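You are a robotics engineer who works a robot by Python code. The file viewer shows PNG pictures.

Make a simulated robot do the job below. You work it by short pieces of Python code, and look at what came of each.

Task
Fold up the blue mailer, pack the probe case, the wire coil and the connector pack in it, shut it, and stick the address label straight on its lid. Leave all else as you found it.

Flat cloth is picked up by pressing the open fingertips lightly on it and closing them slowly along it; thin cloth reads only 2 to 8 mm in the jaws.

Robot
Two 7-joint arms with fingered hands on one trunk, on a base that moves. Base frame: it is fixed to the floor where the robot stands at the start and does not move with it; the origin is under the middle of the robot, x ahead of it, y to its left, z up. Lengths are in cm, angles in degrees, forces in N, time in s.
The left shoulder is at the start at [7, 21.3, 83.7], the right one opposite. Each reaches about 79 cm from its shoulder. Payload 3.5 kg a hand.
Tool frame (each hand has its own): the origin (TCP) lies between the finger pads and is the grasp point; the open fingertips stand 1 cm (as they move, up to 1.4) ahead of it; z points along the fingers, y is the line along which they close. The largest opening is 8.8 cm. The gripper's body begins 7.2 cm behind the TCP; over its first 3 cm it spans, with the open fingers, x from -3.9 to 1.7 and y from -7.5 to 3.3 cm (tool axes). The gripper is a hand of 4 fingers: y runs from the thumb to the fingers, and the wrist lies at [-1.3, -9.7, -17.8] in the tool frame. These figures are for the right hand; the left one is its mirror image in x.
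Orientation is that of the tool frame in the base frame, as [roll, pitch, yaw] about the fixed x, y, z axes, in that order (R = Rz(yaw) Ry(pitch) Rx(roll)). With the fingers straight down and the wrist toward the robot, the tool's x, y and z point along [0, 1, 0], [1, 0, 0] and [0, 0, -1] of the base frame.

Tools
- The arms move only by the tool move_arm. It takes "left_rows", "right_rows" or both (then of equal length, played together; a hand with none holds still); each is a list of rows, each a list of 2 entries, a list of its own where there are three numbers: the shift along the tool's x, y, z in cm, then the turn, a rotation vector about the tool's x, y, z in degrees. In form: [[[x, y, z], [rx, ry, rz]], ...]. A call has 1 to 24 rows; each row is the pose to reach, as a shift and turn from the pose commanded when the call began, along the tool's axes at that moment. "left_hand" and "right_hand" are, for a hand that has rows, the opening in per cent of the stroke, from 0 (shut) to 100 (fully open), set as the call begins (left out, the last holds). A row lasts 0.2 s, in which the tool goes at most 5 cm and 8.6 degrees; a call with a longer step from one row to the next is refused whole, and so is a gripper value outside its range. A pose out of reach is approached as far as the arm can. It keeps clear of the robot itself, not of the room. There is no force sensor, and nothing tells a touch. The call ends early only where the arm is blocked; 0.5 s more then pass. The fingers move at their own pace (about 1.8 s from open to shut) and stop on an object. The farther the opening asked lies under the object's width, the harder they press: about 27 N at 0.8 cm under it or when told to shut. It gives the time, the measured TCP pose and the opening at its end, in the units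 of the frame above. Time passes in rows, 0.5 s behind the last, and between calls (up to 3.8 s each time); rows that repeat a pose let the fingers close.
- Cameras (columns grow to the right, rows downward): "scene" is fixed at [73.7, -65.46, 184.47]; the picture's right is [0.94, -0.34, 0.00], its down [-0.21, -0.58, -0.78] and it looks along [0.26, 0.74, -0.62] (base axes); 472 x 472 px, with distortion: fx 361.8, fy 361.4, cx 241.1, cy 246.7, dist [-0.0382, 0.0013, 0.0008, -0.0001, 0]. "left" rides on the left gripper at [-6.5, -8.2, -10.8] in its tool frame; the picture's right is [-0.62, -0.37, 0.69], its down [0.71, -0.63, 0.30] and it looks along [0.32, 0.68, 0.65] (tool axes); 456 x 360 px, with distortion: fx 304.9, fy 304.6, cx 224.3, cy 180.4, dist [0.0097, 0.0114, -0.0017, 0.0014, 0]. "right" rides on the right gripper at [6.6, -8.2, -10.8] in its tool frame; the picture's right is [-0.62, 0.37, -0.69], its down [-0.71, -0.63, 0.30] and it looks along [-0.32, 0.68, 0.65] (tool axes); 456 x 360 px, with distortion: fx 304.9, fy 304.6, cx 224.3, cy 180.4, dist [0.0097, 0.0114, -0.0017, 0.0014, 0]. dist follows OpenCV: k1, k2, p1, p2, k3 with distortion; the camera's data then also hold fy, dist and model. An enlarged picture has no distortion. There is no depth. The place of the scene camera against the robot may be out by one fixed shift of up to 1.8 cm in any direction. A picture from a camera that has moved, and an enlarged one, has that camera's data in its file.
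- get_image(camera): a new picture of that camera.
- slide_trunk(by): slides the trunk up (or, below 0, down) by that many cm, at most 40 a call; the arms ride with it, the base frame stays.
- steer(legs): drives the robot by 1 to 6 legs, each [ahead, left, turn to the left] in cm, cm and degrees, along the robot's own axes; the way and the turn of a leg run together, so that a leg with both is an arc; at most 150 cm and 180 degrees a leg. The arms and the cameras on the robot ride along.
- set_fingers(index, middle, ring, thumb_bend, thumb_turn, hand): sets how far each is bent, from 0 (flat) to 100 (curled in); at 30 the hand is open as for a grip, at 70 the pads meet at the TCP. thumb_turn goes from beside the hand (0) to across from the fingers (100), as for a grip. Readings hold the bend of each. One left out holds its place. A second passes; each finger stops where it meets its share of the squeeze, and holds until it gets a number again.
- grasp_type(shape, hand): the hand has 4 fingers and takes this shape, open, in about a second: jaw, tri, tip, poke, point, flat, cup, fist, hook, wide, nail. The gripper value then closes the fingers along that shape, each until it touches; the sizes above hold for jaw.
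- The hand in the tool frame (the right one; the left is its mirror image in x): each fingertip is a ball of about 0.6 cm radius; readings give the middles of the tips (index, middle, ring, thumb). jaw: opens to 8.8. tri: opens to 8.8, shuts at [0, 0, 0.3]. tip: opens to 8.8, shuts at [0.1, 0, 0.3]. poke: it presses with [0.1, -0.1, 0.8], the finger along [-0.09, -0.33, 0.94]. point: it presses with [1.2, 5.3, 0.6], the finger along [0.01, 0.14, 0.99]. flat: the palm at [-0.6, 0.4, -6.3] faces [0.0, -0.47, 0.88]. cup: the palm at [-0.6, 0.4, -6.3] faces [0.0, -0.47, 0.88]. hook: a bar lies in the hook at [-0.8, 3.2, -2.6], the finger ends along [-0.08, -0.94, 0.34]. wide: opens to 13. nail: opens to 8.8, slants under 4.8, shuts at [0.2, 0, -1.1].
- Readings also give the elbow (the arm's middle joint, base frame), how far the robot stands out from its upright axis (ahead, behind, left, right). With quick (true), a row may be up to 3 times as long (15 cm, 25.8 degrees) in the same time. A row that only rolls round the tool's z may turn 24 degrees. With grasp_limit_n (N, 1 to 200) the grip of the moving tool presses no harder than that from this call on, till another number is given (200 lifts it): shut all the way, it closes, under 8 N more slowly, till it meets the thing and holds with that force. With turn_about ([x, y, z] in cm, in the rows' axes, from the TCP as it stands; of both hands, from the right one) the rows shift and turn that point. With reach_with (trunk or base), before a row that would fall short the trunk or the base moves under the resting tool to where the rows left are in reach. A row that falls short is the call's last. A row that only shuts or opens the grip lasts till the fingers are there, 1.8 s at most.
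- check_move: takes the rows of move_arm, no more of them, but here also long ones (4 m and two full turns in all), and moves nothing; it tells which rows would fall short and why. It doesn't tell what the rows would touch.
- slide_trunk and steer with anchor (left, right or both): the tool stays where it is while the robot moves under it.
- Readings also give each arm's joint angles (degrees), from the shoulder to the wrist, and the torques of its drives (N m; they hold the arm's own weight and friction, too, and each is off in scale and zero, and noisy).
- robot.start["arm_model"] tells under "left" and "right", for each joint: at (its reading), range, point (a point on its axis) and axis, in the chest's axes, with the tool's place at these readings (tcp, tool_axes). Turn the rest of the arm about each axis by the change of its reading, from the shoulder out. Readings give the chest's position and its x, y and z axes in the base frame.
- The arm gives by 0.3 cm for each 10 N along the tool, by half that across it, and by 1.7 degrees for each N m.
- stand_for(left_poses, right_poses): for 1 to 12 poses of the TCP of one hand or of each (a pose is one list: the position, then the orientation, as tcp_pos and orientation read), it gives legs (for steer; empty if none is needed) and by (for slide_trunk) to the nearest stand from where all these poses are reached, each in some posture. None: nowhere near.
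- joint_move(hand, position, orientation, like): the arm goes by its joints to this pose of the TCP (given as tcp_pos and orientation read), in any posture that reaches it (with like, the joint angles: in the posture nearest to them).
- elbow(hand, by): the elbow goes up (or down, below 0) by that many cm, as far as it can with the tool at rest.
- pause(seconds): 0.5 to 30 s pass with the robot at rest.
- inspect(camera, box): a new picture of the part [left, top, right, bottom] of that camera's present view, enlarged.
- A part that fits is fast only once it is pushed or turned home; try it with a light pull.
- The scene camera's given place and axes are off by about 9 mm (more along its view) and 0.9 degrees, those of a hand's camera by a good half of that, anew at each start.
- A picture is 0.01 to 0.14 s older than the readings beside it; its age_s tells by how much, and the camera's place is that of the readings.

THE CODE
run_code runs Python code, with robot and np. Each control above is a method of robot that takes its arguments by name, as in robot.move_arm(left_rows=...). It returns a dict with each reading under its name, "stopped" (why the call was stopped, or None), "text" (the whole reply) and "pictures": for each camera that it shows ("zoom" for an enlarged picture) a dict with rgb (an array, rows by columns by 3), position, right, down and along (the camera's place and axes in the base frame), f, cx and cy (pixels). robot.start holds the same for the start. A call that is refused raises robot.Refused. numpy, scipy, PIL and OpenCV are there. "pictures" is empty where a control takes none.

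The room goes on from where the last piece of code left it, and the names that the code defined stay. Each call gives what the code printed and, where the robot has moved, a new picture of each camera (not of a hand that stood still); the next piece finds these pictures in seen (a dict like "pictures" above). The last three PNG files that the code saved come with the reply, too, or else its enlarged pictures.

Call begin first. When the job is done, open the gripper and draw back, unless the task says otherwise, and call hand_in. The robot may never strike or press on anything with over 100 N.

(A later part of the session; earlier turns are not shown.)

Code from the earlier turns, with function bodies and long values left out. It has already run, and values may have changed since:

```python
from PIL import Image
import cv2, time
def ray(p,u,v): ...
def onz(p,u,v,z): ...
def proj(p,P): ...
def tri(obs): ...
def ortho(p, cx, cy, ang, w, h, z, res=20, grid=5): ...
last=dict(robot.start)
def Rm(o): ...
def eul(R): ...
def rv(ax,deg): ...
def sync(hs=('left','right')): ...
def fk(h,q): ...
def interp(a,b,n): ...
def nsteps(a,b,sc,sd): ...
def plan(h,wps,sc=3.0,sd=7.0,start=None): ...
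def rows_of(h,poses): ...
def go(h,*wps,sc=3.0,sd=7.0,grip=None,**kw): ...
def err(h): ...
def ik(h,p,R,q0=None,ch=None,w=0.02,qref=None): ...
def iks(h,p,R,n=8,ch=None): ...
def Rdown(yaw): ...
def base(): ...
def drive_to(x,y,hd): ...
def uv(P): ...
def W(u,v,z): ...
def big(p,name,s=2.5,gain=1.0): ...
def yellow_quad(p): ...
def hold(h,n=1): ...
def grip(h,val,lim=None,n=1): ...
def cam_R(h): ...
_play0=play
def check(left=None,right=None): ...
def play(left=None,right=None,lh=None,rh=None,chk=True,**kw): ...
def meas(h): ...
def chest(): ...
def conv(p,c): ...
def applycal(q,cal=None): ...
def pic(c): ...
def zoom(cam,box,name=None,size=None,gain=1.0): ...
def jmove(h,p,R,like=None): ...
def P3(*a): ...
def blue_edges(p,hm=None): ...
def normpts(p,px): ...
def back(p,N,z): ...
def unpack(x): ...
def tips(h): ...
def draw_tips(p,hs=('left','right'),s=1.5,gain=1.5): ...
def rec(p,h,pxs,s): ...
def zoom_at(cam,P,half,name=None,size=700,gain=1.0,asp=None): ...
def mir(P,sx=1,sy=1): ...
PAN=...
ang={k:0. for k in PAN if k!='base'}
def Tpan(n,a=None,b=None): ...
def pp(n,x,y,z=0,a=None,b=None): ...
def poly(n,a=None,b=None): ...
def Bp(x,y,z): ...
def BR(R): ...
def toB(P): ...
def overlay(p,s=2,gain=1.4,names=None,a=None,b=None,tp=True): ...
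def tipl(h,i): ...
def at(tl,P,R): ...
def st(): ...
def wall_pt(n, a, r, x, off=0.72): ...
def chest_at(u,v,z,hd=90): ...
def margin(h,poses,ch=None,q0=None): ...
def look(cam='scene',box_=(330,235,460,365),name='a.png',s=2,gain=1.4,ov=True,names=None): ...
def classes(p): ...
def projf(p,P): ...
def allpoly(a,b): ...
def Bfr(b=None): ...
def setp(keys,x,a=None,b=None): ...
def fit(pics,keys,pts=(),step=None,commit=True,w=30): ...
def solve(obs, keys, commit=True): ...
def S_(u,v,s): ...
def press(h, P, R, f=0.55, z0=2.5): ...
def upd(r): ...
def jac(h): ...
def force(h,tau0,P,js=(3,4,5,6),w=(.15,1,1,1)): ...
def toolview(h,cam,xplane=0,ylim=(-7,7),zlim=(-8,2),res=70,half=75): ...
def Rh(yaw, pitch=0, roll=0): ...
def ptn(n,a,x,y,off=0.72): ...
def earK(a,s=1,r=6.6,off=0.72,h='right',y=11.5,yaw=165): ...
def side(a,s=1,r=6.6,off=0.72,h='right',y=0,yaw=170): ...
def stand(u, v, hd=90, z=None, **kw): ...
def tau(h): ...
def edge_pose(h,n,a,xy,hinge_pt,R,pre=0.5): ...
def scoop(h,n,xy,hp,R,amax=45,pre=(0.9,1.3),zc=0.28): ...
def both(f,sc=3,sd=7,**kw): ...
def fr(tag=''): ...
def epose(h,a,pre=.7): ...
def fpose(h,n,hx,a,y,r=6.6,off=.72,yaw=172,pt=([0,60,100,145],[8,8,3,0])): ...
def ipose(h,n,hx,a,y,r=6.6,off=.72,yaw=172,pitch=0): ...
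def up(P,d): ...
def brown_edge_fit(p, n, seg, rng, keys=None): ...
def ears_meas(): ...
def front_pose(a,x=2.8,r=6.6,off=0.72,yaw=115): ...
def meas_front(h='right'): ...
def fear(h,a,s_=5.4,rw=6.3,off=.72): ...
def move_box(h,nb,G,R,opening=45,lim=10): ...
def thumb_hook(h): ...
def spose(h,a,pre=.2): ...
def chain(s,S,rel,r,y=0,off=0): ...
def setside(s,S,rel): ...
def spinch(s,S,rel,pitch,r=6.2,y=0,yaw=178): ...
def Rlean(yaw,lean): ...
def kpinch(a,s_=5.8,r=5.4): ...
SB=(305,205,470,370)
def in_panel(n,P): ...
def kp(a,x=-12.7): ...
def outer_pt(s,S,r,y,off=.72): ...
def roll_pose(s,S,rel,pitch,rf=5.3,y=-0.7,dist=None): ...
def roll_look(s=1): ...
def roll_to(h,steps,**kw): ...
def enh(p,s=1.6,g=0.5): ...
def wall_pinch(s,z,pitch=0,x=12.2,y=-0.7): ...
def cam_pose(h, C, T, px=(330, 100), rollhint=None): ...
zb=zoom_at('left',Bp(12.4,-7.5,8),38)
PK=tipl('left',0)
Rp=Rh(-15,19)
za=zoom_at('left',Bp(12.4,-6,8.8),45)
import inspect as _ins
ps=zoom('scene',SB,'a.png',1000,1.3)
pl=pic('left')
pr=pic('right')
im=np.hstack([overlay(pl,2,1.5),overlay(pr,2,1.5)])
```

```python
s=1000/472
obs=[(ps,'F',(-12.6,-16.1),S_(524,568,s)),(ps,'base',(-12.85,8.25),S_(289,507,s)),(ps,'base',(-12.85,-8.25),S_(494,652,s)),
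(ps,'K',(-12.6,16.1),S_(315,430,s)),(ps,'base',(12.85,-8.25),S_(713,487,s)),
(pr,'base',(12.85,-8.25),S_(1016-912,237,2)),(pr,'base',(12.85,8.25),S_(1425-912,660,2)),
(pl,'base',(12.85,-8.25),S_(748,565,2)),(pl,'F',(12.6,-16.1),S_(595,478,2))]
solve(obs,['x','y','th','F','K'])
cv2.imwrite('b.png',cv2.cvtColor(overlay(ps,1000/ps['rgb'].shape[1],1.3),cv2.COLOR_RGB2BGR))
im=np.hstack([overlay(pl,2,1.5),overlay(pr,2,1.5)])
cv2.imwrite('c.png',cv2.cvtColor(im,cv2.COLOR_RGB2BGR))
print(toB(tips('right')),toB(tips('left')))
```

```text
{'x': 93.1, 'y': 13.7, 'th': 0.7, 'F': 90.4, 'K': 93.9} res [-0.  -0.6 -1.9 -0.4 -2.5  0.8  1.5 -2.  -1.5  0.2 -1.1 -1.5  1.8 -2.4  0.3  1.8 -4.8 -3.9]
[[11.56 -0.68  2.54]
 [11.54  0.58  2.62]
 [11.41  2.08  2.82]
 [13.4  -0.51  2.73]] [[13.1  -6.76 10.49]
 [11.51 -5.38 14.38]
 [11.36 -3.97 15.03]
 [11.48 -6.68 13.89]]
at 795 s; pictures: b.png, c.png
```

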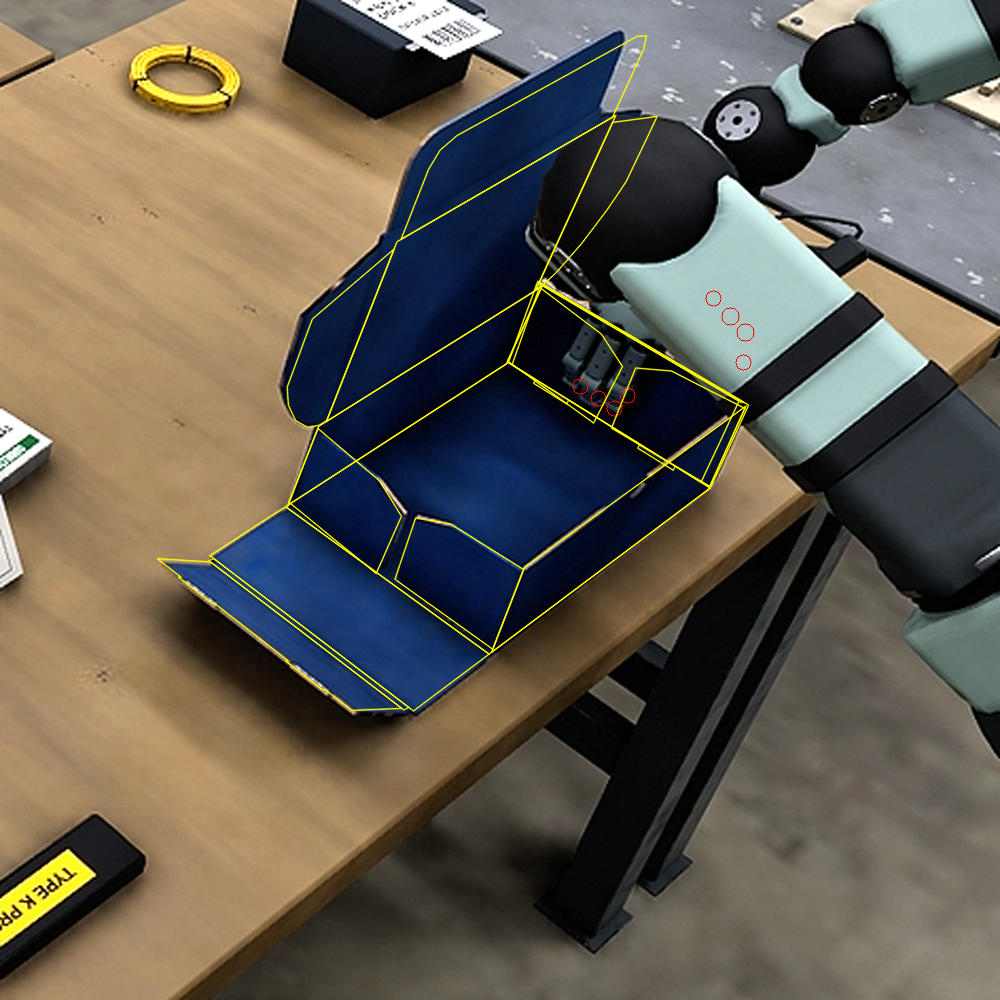

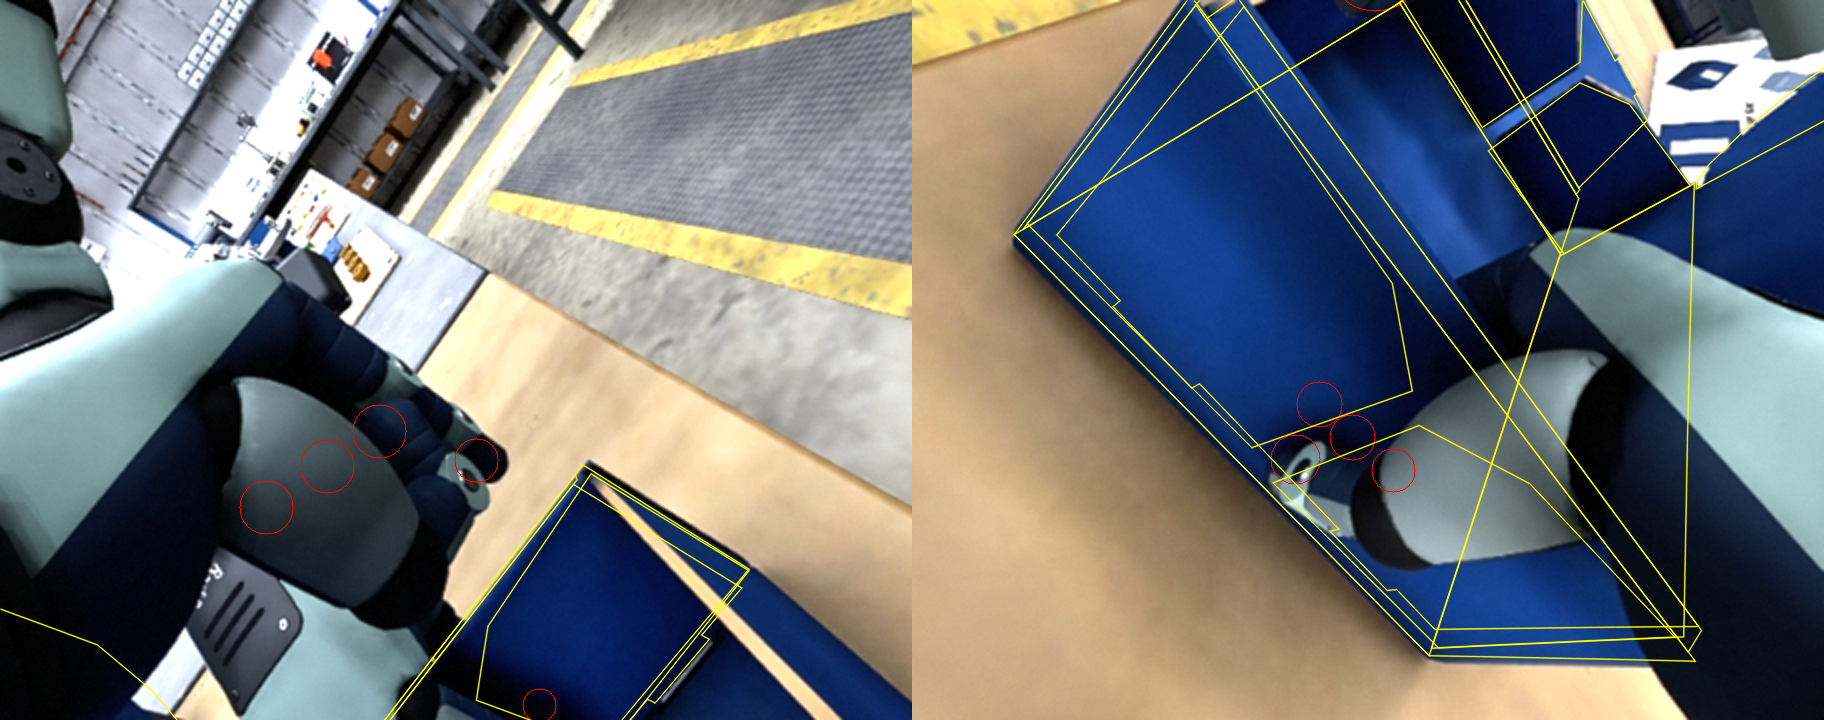

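```python
ang['K']=89
print(PK,Rp)
Rp=Rh(-15,19)
go('left',at(PK,Bp(12.45,-6.2,9.6),Rp),sc=1.0)
print(toB(tips('left')))
z1=zoom_at('left',Bp(12.3,-6,7.5),60,'a.png',800,2.0)
z2=zoom_at('left',Bp(12.2,-4.3,0.3),45,'b.png',800,2.5)
st()
```

```text
[-0.07  0.3   0.3 ] [[ 0.21  0.92  0.32]
 [ 0.98 -0.2  -0.07]
 [ 0.    0.33 -0.95]]
[[12.4  -6.09  9.51]
 [10.84 -4.66 13.4 ]
 [10.75 -3.25 14.05]
 [10.77 -5.95 12.91]]
left err [ 0.11  0.19 -0.04] [ 0.14 -0.24 -0.02] bend [71.0, 93.0, 95.0, 100.0, 100.0] q [117.   9.  42. 100. -17. -24. -84.]
right err [-0.03  0.02 -0.01] [ 0.1  0.1 -0.1] bend [63.0, 64.0, 63.0, 72.0, 100.0] q [ 119.   34.   34.  103.   11.  -28. -106.]
at 796 s; pictures: scene, left, a.png, b.png
```

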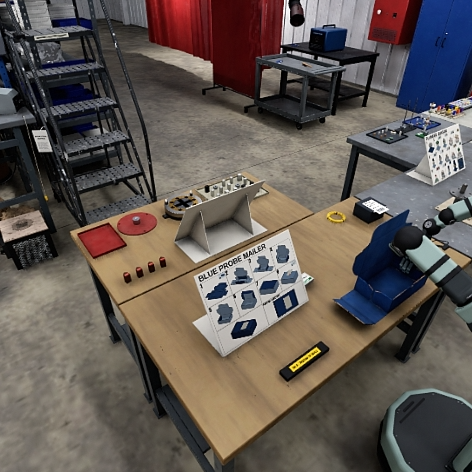

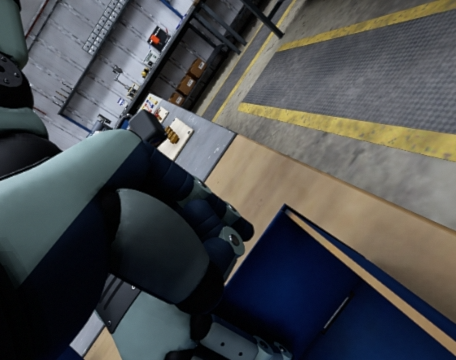

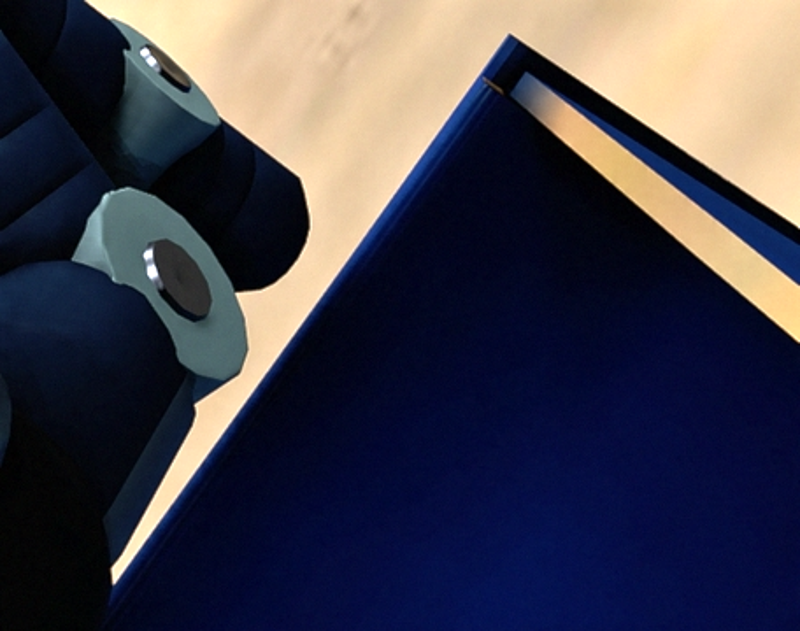

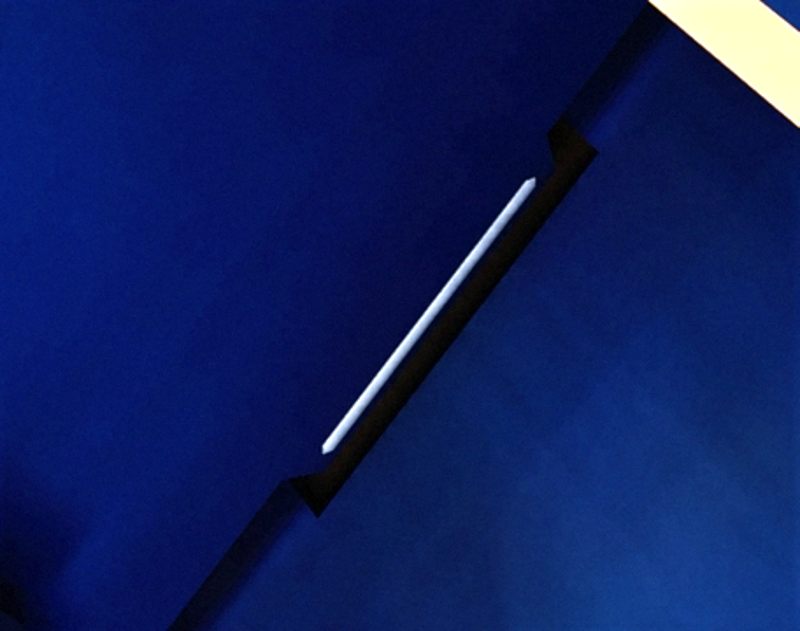

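```python
t0=tau('left') if callable(tau) else None
e0=err('left')[0]
ims=[]
def tabzoom(P=None,cam='left',half=40):
    p=zoom_at(cam,Bp(12.2,-4.3,0.3) if P is None else P,half)
    return cv2.resize(np.clip(p['rgb'].astype(float)*2.5,0,255).astype(np.uint8),(456,360))
for z in (9.1,8.9,8.7,8.5,8.3,8.1):
    go('left',at(PK,Bp(12.45,-6.2,z),Rp),sc=.5)
    T=toB(tips('left'))[0]; F=force('left',t0,tips('left')[0])[0]
    print(z,'tip',T,'err',err('left')[0]-e0,'F',F,last['left_bend'])
    ims.append(tabzoom())
    if np.linalg.norm(F)>30: break
while len(ims)<6: ims.append(ims[-1]*0)
cv2.imwrite('a.png',cv2.cvtColor(np.vstack([np.hstack(ims[:3]),np.hstack(ims[3:])]),cv2.COLOR_RGB2BGR))
z1=zoom_at('left',Bp(12.3,-6,7.5),60,'b.png',800,2.0)
```

```text
9.1 tip [12.35 -6.16  9.05] err [-0.04 -0.07  0.04] F [-0.53  0.15 -0.29] [71.0, 93.0, 95.0, 100.0, 100.0]
8.9 tip [12.23 -6.05  8.75] err [-0.04 -0.01  0.  ] F [ 1.8  -0.82 -0.66] [71.0, 93.0, 95.0, 100.0, 100.0]
8.7 tip [12.32 -6.05  8.66] err [ 0.04 -0.    0.11] F [ 2.6  -0.9   2.14] [71.0, 93.0, 95.0, 100.0, 100.0]
8.5 tip [12.29 -6.03  8.76] err [0.09 0.01 0.29] F [-0.54 -0.74  6.51] [71.0, 93.0, 95.0, 100.0, 100.0]
8.3 tip [12.49 -5.95  8.53] err [0.11 0.12 0.36] F [ 3.37 -1.    6.21] [71.0, 93.0, 95.0, 100.0, 100.0]
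8.1 tip [12.88 -6.11  8.43] err [ 0.17 -0.02  0.4 ] F [1.91 0.36 8.84] [69.0, 93.0, 95.0, 100.0, 100.0]
at 799 s; pictures: scene, left, a.png, b.png
```

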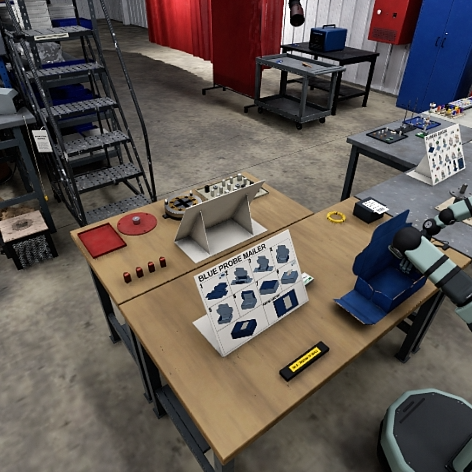

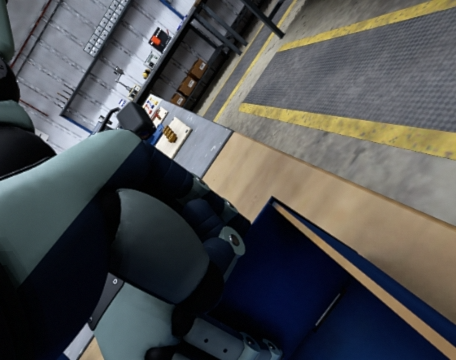

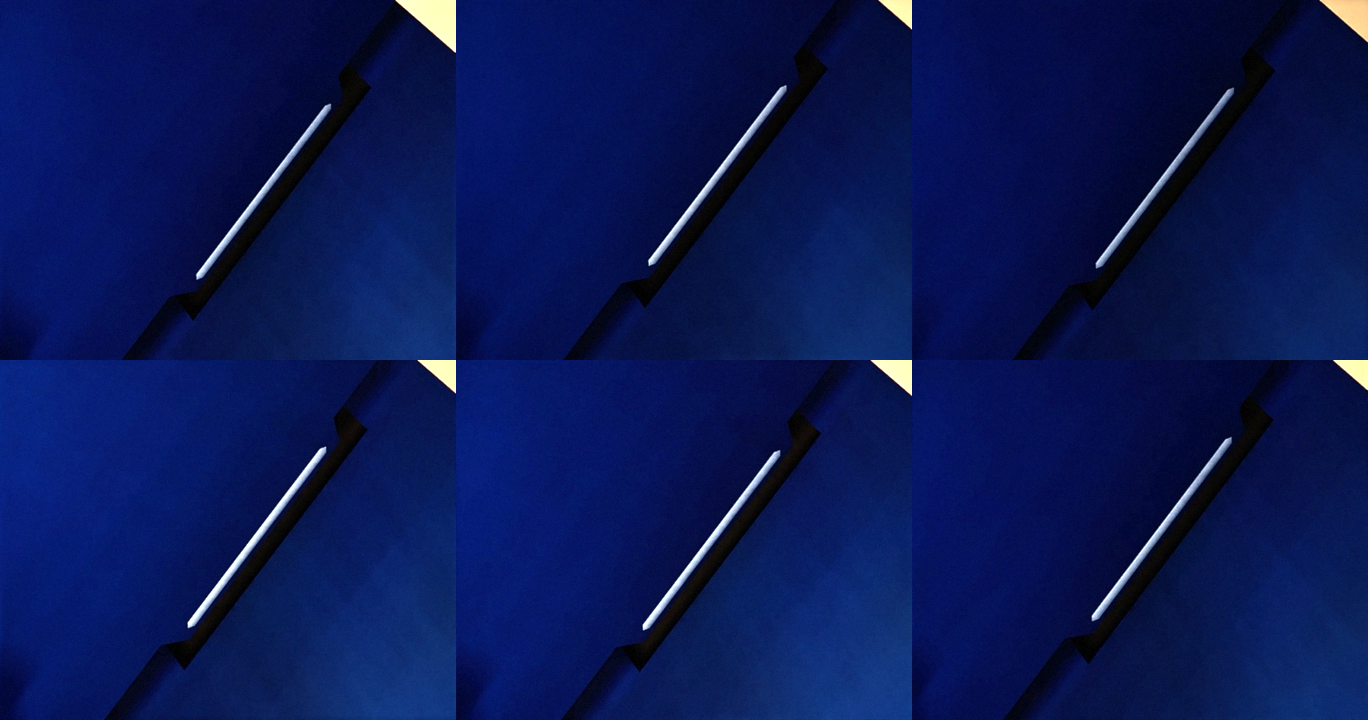

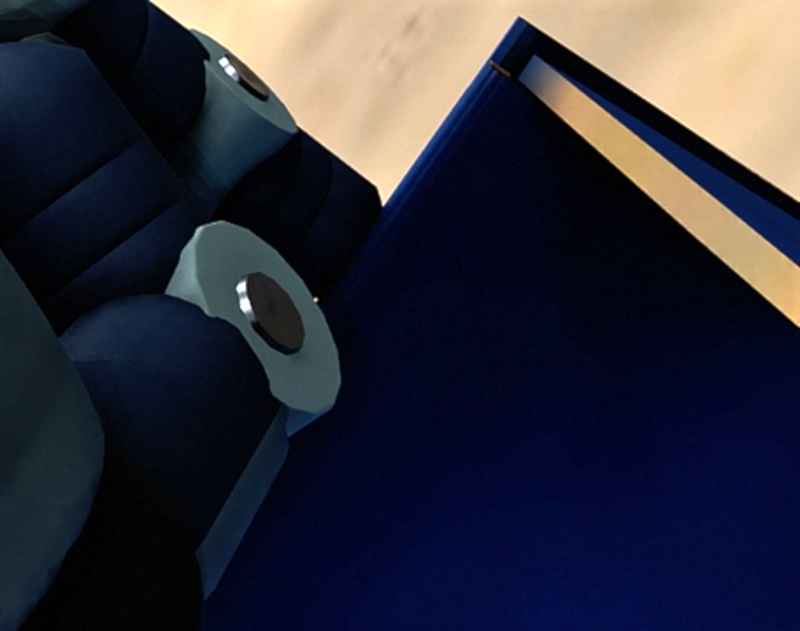

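```python
go('left',at(PK,Bp(12.45,-6.6,11),Rp),sc=1.0)
go('left',at(PK,Bp(11.5,-8.5,14),Rp),sc=2.0)
print(toB(tips('left')), toB(tips('right')))
import types
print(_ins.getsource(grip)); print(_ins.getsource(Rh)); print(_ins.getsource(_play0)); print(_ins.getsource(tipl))
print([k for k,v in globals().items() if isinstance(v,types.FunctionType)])
```

```text
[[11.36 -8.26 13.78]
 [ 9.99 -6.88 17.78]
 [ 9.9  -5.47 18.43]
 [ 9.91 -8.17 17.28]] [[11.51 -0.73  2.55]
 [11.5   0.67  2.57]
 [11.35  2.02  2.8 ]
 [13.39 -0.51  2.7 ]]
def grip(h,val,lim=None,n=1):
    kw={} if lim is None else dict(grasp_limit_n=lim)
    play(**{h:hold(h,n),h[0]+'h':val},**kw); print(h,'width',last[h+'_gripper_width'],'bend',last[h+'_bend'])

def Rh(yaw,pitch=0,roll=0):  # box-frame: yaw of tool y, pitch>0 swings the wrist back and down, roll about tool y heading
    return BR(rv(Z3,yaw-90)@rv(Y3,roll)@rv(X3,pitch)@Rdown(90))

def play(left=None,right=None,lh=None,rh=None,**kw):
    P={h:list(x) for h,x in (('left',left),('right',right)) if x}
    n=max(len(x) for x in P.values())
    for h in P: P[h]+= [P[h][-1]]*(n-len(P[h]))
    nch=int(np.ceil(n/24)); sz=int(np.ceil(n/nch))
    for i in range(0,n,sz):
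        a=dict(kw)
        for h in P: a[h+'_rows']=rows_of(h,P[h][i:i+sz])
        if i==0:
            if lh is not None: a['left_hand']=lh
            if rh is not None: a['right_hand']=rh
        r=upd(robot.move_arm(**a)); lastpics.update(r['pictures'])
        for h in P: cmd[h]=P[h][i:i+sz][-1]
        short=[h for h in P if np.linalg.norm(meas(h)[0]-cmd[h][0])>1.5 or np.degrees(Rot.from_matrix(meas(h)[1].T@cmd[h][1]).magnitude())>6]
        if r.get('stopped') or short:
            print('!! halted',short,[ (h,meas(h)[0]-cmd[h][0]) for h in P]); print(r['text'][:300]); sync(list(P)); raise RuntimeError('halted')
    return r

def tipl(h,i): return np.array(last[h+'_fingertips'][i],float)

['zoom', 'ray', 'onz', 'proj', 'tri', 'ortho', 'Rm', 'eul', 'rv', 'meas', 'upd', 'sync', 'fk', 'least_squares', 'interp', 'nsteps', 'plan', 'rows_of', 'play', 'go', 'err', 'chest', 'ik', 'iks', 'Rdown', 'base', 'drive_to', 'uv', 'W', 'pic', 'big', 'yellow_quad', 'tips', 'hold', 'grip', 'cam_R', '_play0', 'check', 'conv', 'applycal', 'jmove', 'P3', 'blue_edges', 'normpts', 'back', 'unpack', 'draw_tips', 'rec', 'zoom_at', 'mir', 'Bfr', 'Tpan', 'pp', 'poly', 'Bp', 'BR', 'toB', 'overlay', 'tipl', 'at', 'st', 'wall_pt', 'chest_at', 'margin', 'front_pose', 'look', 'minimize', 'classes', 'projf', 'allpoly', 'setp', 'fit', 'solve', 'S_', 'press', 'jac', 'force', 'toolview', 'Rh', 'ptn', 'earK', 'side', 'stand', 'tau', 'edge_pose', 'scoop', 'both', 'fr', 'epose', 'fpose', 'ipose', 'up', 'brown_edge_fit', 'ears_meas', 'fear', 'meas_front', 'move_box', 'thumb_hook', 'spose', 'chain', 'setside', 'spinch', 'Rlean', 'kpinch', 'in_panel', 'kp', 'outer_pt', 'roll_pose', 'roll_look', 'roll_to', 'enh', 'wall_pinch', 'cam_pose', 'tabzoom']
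at 801 s; pictures: scene, left
```

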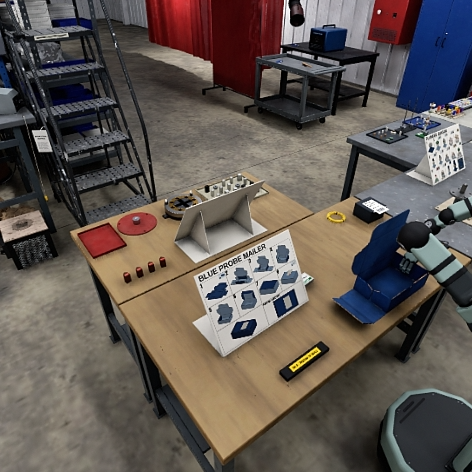

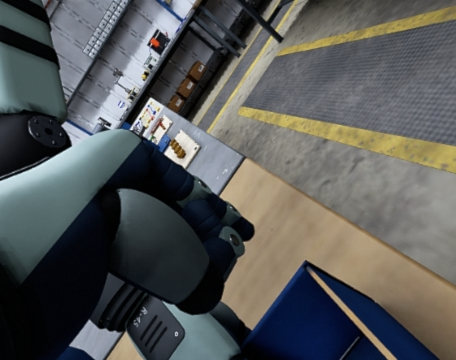

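```python
go('left',at(PK,Bp(10,-12,15),Rp),sc=2.5)
upd(robot.grasp_type(shape='jaw',hand='left'))
grip('left',0,27,2)
print(last['left_fingertips'])
Rq=Rh(-8,0)
I=tipl('left',0)
go('left',at(I,Bp(12.4,-7.0,12),Rq),sc=2.0)
print(toB(tips('left')), toB(tips('right')))
st()
ps=zoom('scene',SB,'a.png',900,1.3)
```

```text
left width 0.01 bend [71.0, 72.0, 71.0, 73.0, 100.0]
[[-0.5, -0.26, 0.08], [0.9, 0.12, 0.31], [2.36, 0.32, 0.05], [0.22, -0.09, 0.06]]
[[12.47 -6.99 11.86]
 [13.06 -5.62 11.67]
 [13.44 -4.23 11.89]
 [12.91 -6.27 11.88]] [[11.55 -0.69  2.56]
 [11.54  0.7   2.58]
 [11.4   2.05  2.81]
 [13.34 -0.56  2.75]]
left err [ 0.07  0.01 -0.14] [ 0.1  -0.01  0.18] bend [72.0, 71.0, 71.0, 76.0, 100.0] q [131.  -1.  46. 102.  -1. -22. -68.]
right err [-0.04 -0.01 -0.02] [ 0.1  0.1 -0.1] bend [63.0, 64.0, 63.0, 72.0, 100.0] q [ 119.   34.   34.  103.   11.  -28. -106.]
at 808 s; pictures: scene, left, a.png
```

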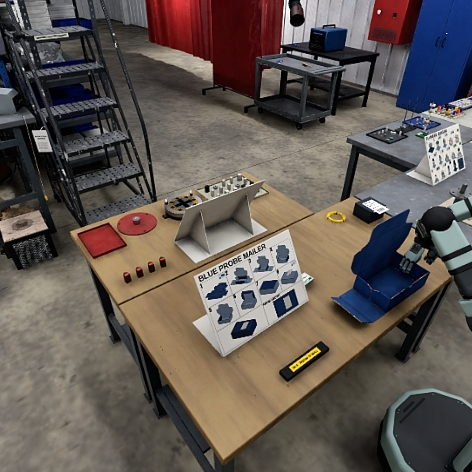

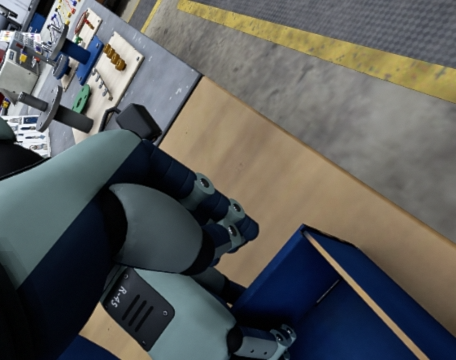

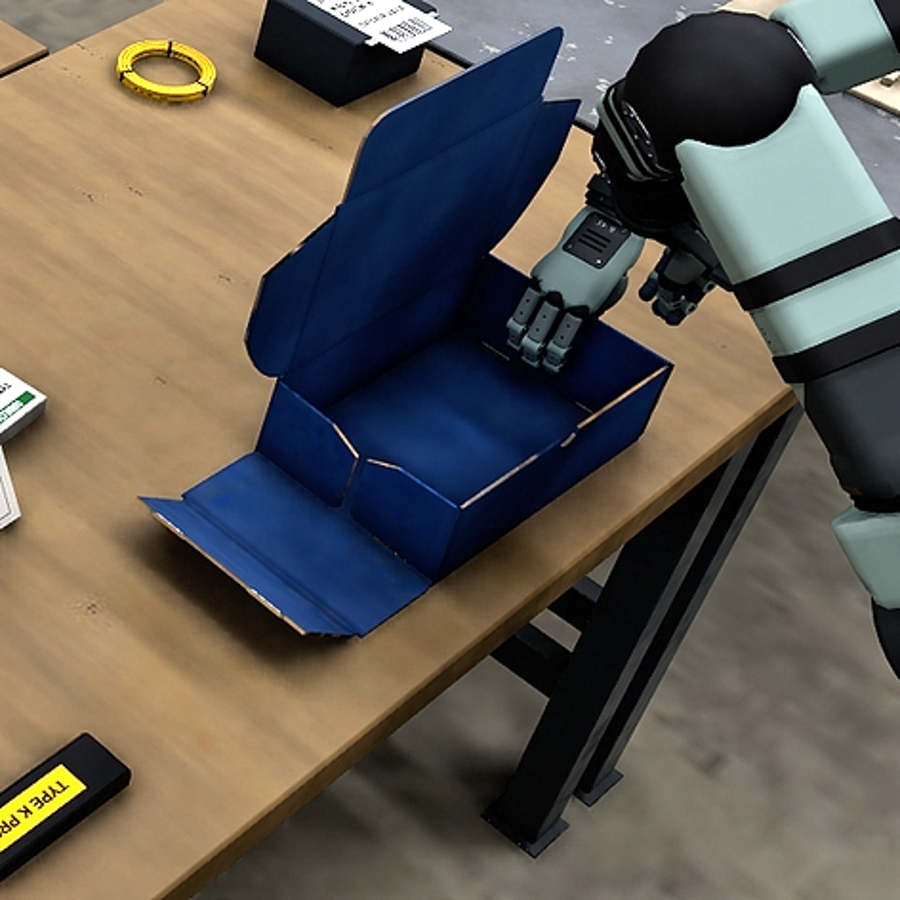

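```python
M=(tipl('left',0)+tipl('left',1))/2
for r in (9,-9):
    p,R=at(M,Bp(12.15,-6.2,10),Rh(0,0,r)); print(r,toB(p+np.array(last['left_fingertips'])@R.T), toB(p+R@np.array([1.3,-9.7,-17.8])))
```

```text
9 [[11.95 -6.92  9.98]
 [12.35 -5.48 10.02]
 [12.53 -4.1  10.46]
 [12.29 -6.16 10.12]] [ 2.51 -7.94 27.92]
-9 [[11.95 -6.89 10.21]
 [12.35 -5.51  9.79]
 [12.53 -4.06  9.79]
 [12.29 -6.13 10.1 ]] [ 2.51 -2.32 27.58]
at 808 s; pictures: none, as the robot has not moved
```

```python
Rq=Rh(0,0,9)
go('left',at(M,Bp(12.15,-6.2,9.4),Rq),sc=1.0)
t0=tau('left'); e0=err('left')[0]; print(e0,toB(tips('left')))
ims=[tabzoom()]
for z in (8.9,8.6,8.35,8.1,7.85):
    go('left',at(M,Bp(12.15,-6.2,z),Rq),sc=.5)
    T=toB(tips('left')); F=force('left',t0,tips('left')[:2].mean(0))[0]
    print(z,'tips',T[0],T[1],'err',err('left')[0]-e0,'F',F,last['left_bend'])
    ims.append(tabzoom())
    if np.linalg.norm(F)>35: break
while len(ims)<6: ims.append(ims[-1]*0)
cv2.imwrite('a.png',cv2.cvtColor(np.vstack([np.hstack(ims[:3]),np.hstack(ims[3:])]),cv2.COLOR_RGB2BGR))
z1=zoom_at('left',Bp(12.3,-6,7.5),60,'b.png',800,2.0)
```

```text
[ 0.05  0.15 -0.33] [[12.42 -6.74  8.86]
 [12.41 -5.29  9.04]
 [12.48 -4.04  9.55]
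 [12.2  -6.08  9.14]]
8.9 tips [12.34 -6.82  8.63] [12.31 -5.15  8.94] err [ 0.1  -0.    0.39] F [ 4.16 -1.17  2.22] [71.0, 71.0, 72.0, 70.0, 100.0]
8.6 tips [12.54 -6.77  8.75] [12.64 -5.31  8.78] err [ 0.33 -0.01  0.63] F [3.61 0.35 9.95] [71.0, 71.0, 72.0, 70.0, 100.0]
8.35 tips [12.54 -6.77  8.75] [12.64 -5.31  8.78] err [ 0.33 -0.01  0.88] F [6.08 0.41 9.45] [71.0, 71.0, 72.0, 70.0, 100.0]
8.1 tips [12.56 -6.77  8.71] [12.64 -5.38  8.86] err [ 0.35 -0.01  1.09] F [ 7.22 -0.45  9.69] [71.0, 72.0, 72.0, 70.0, 100.0]
7.85 tips [12.46 -6.57  8.67] [12.53 -5.19  8.84] err [0.25 0.18 1.31] F [ 6.33 -0.47 14.27] [71.0, 72.0, 72.0, 70.0, 100.0]
at 813 s; pictures: scene, left, a.png, b.png
```

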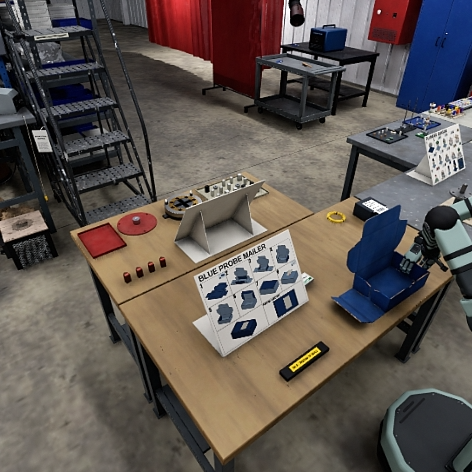

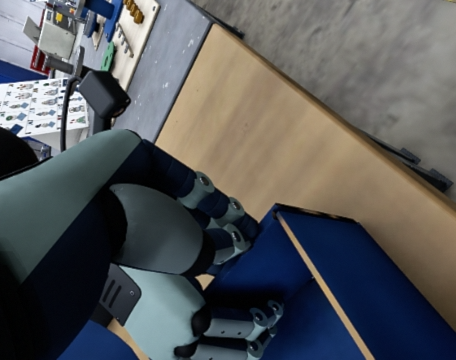

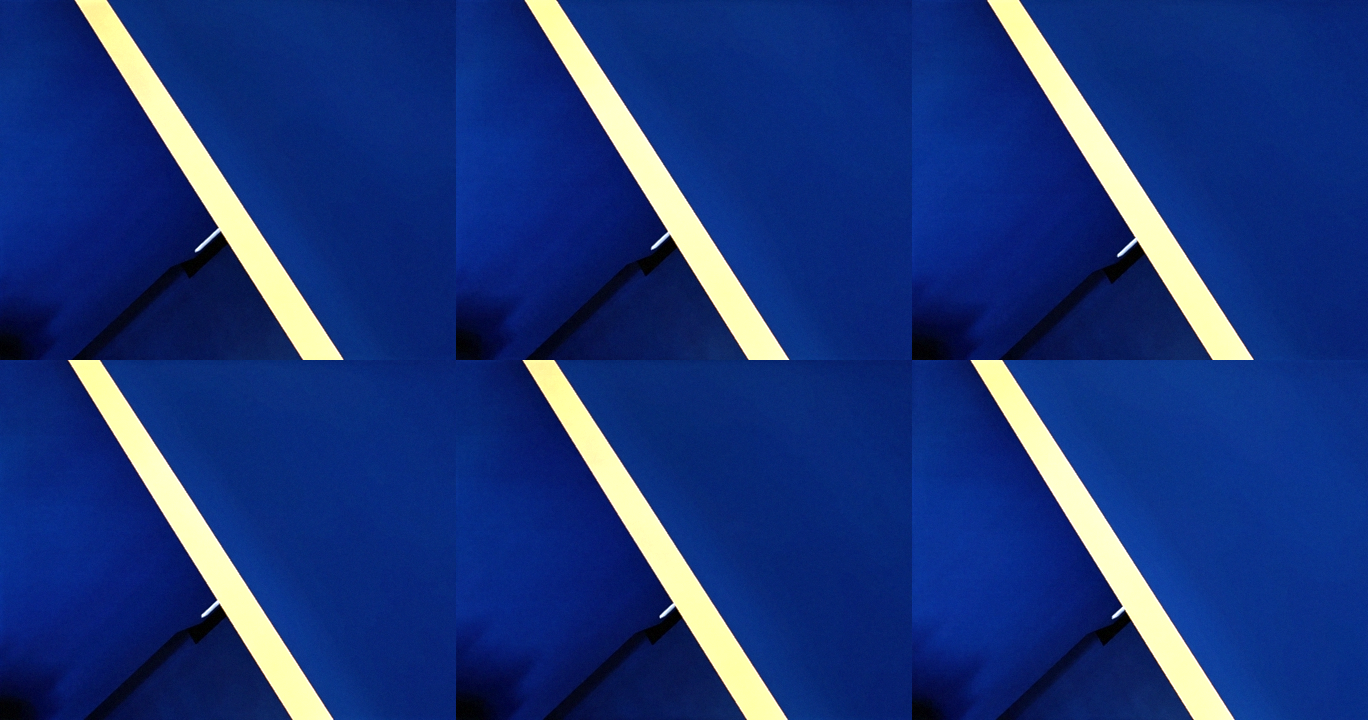

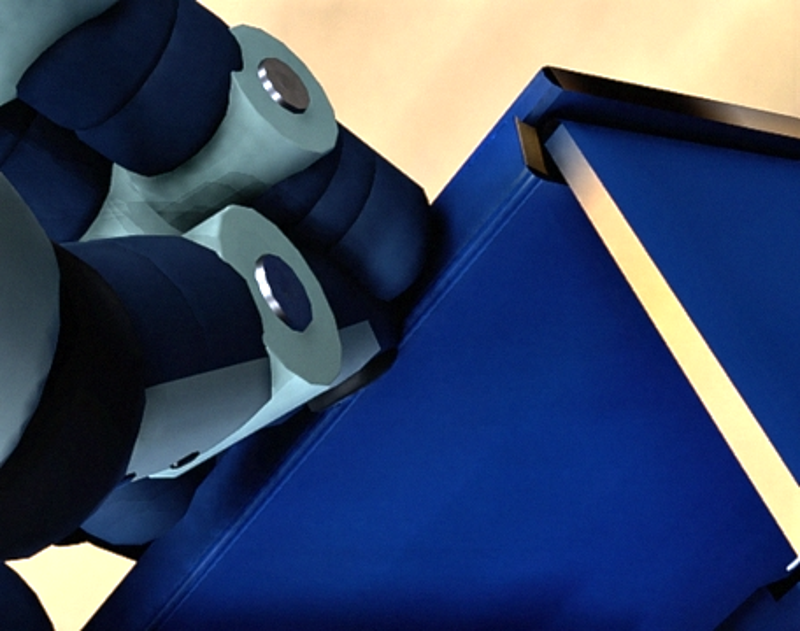

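```python
st(); print(toB(pic('left')['position']))
z1=zoom_at('left',Bp(12.4,-7.9,7.8),25)
def ov2(p,variants,names,s,gain):
    im=enh(p,s,0.6) if gain is None else draw_tips(p,(),s,gain)
    for (a,col) in variants:
        aa=dict(ang); aa.update(a)
        for n in names:
            P=poly(n,aa,None); P=np.vstack([np.linspace(P[i],P[(i+1)%len(P)],5) for i in range(len(P))])
            px=(proj(p,P)+.5)*s
            if np.abs(px).max()<2e5: cv2.polylines(im,[np.round(px*8).astype(np.int32)],True,col,1,cv2.LINE_AA,3)
    return im
V=[({'sR':62,'IR':118},(255,255,0)),({'sR':90,'IR':90},(255,0,0))]
a=draw_tips(z1,(),2,2.0); b=ov2(z1,V,['sR','IR','SR','F'],2,2.0)
cv2.imwrite('a.png',cv2.cvtColor(np.hstack([a,b]),cv2.COLOR_RGB2BGR))
z2=zoom_at('left',Bp(12.2,-2.8,0.2),20)
a=draw_tips(z2,(),2,3.0); b=ov2(z2,V,['IR','base'],2,3.0)
cv2.imwrite('b.png',cv2.cvtColor(np.hstack([a,b]),cv2.COLOR_RGB2BGR))
z3=zoom_at('scene',Bp(12.2,0,3),22,'c.png',900,2.5)
```

```text
left err [0.3  0.34 0.98] [ 0.91 -0.58  0.28] bend [71.0, 72.0, 72.0, 70.0, 100.0] q [132.  -3.  44. 110.   2.  -0. -66.]
right err [ 0.08 -0.16 -0.02] [-0.2   0.09  0.1 ] bend [63.0, 64.0, 63.0, 72.0, 100.0] q [ 119.   34.   34.  103.   10.  -29. -106.]
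[  3.41 -14.97  19.12]
at 813 s; pictures: a.png, b.png, c.png
```

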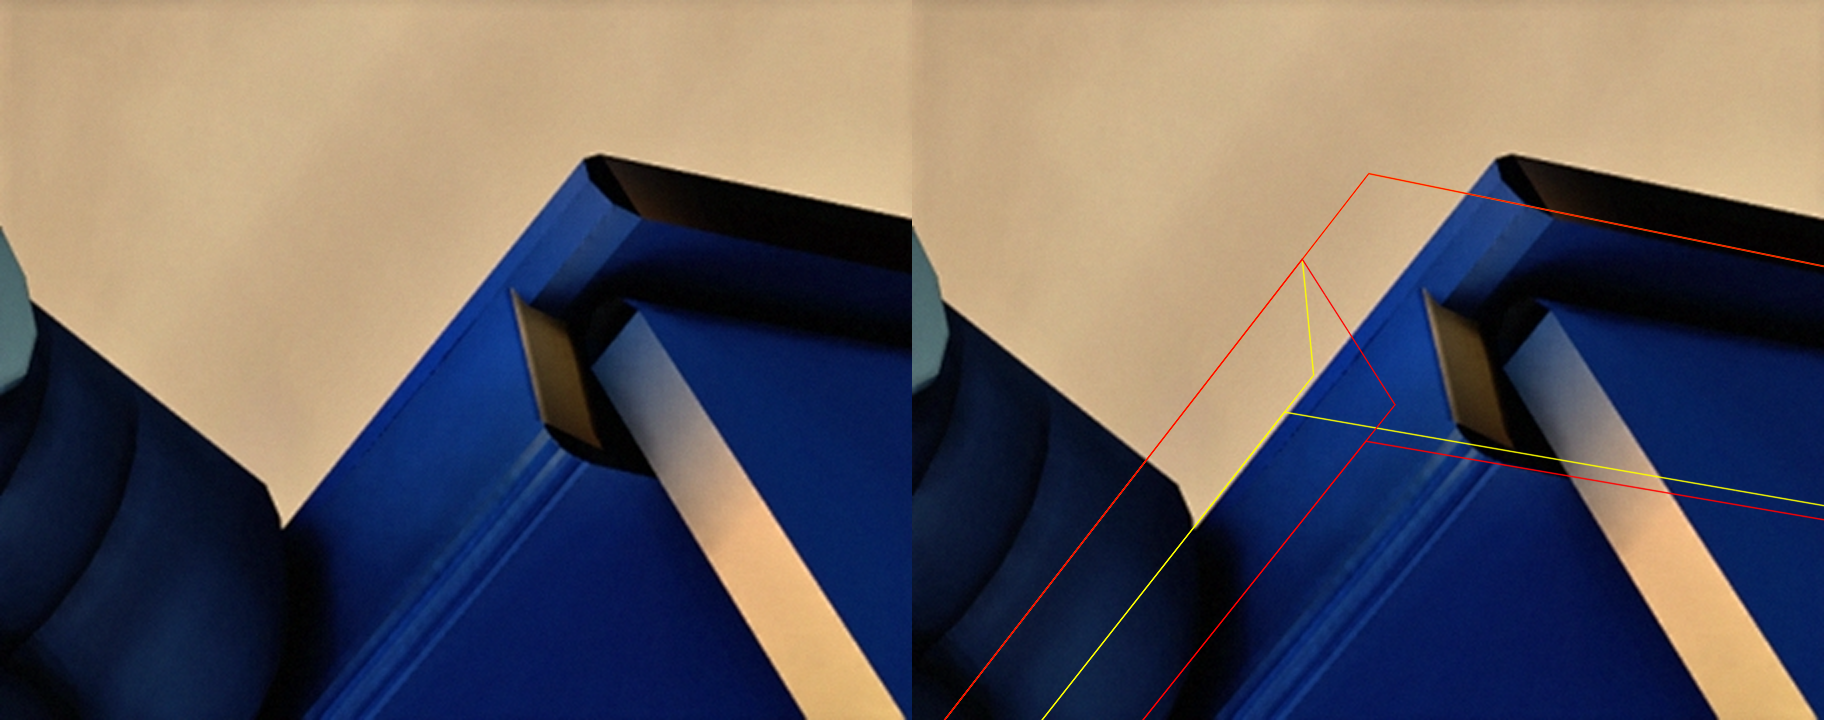

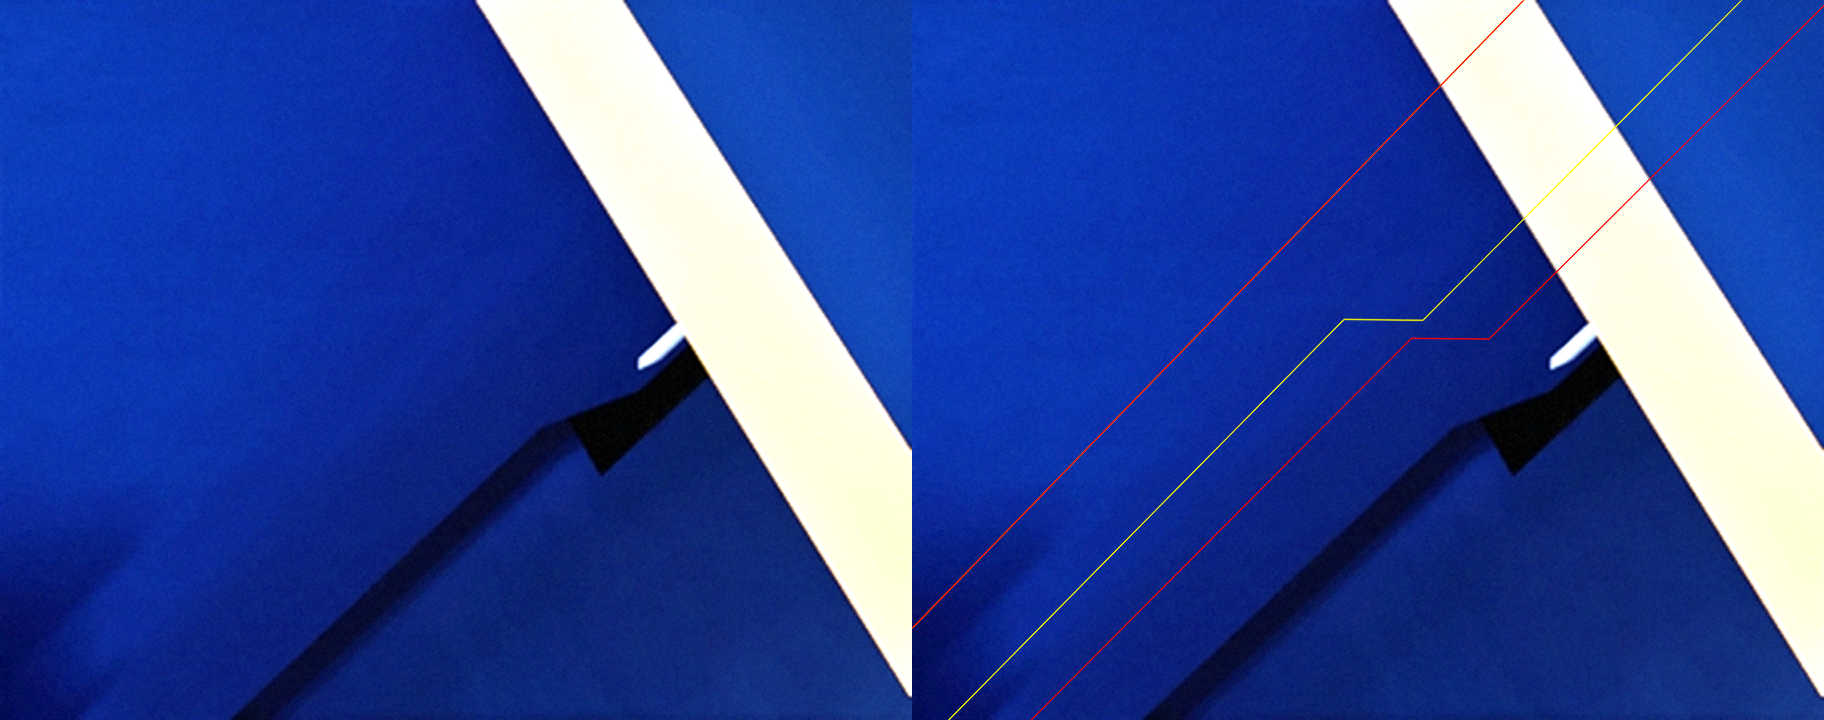

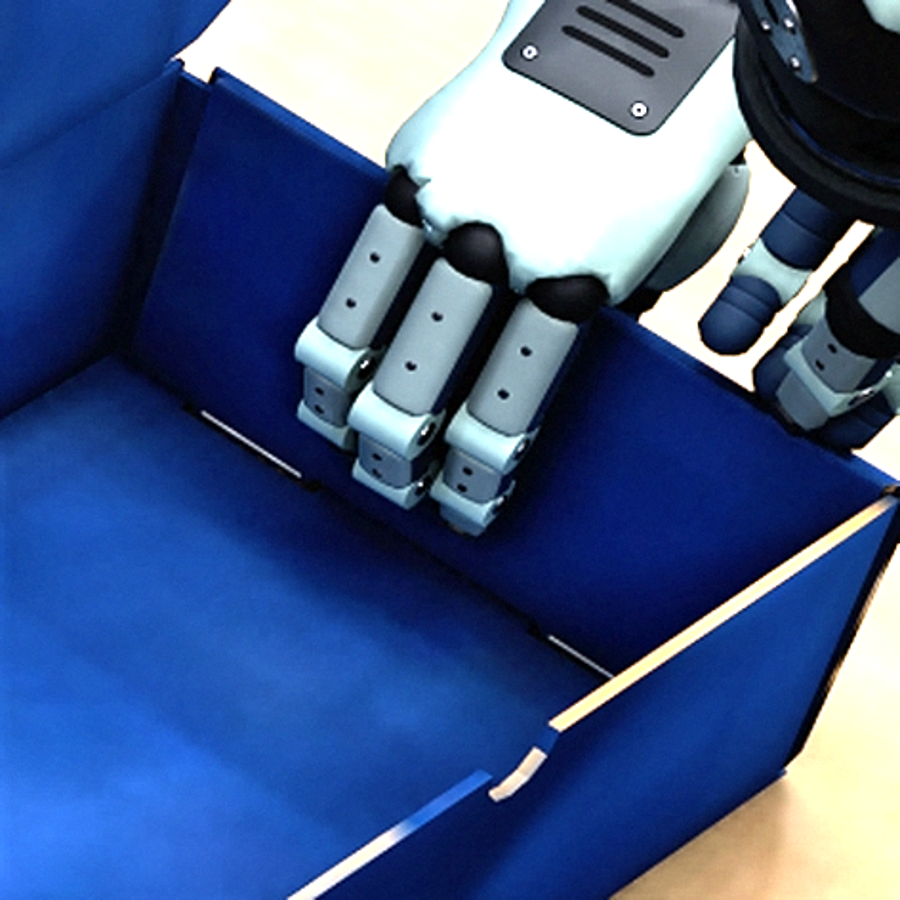

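```python
def tz(P,half=20,g=3.0,cam='left',sz=(456,360)):
    p=zoom_at(cam,P,half); return cv2.resize(np.clip(p['rgb'].astype(float)*g,0,255).astype(np.uint8),sz)
def sheet(ims,name,nc=3):
    ims=list(ims)
    while len(ims)%nc: ims.append(ims[-1]*0)
    cv2.imwrite(name,cv2.cvtColor(np.vstack([np.hstack(ims[i:i+nc]) for i in range(0,len(ims),nc)]),cv2.COLOR_RGB2BGR))
A=[tz(Bp(12.2,-2.8,0))];B=[tz(Bp(12.4,-8.1,7.8),25,2)]
for b in (63,62.3,61.6,61,60):
    upd(robot.set_fingers(index=b,middle=b,ring=b,hand='right'))
    print(b,last['right_bend'],toB(tips('right'))[:,0],err('left')[0])
    A.append(tz(Bp(12.2,-2.8,0)));B.append(tz(Bp(12.4,-8.1,7.8),25,2))
sheet(A,'a.png');sheet(B,'b.png')
z3=zoom_at('scene',Bp(12.2,0,3),22,'c.png',900,2.5)
```

```text
63 [61.0, 63.0, 62.0, 73.0, 100.0] [11.57 11.45 11.41 13.37] [0.36 0.28 0.99]
62.3 [61.0, 62.0, 62.0, 72.0, 100.0] [11.51 11.63 11.41 13.36] [0.33 0.27 0.97]
61.6 [60.0, 61.0, 61.0, 72.0, 100.0] [11.36 11.51 11.47 13.4 ] [0.33 0.23 0.95]
61 [61.0, 61.0, 61.0, 72.0, 100.0] [11.5  11.46 11.46 13.39] [0.33 0.23 0.95]
60 [61.0, 60.0, 60.0, 71.0, 100.0] [11.43 11.32 11.26 13.55] [0.34 0.23 0.95]
at 819 s; pictures: scene, right, a.png, b.png, c.png
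```

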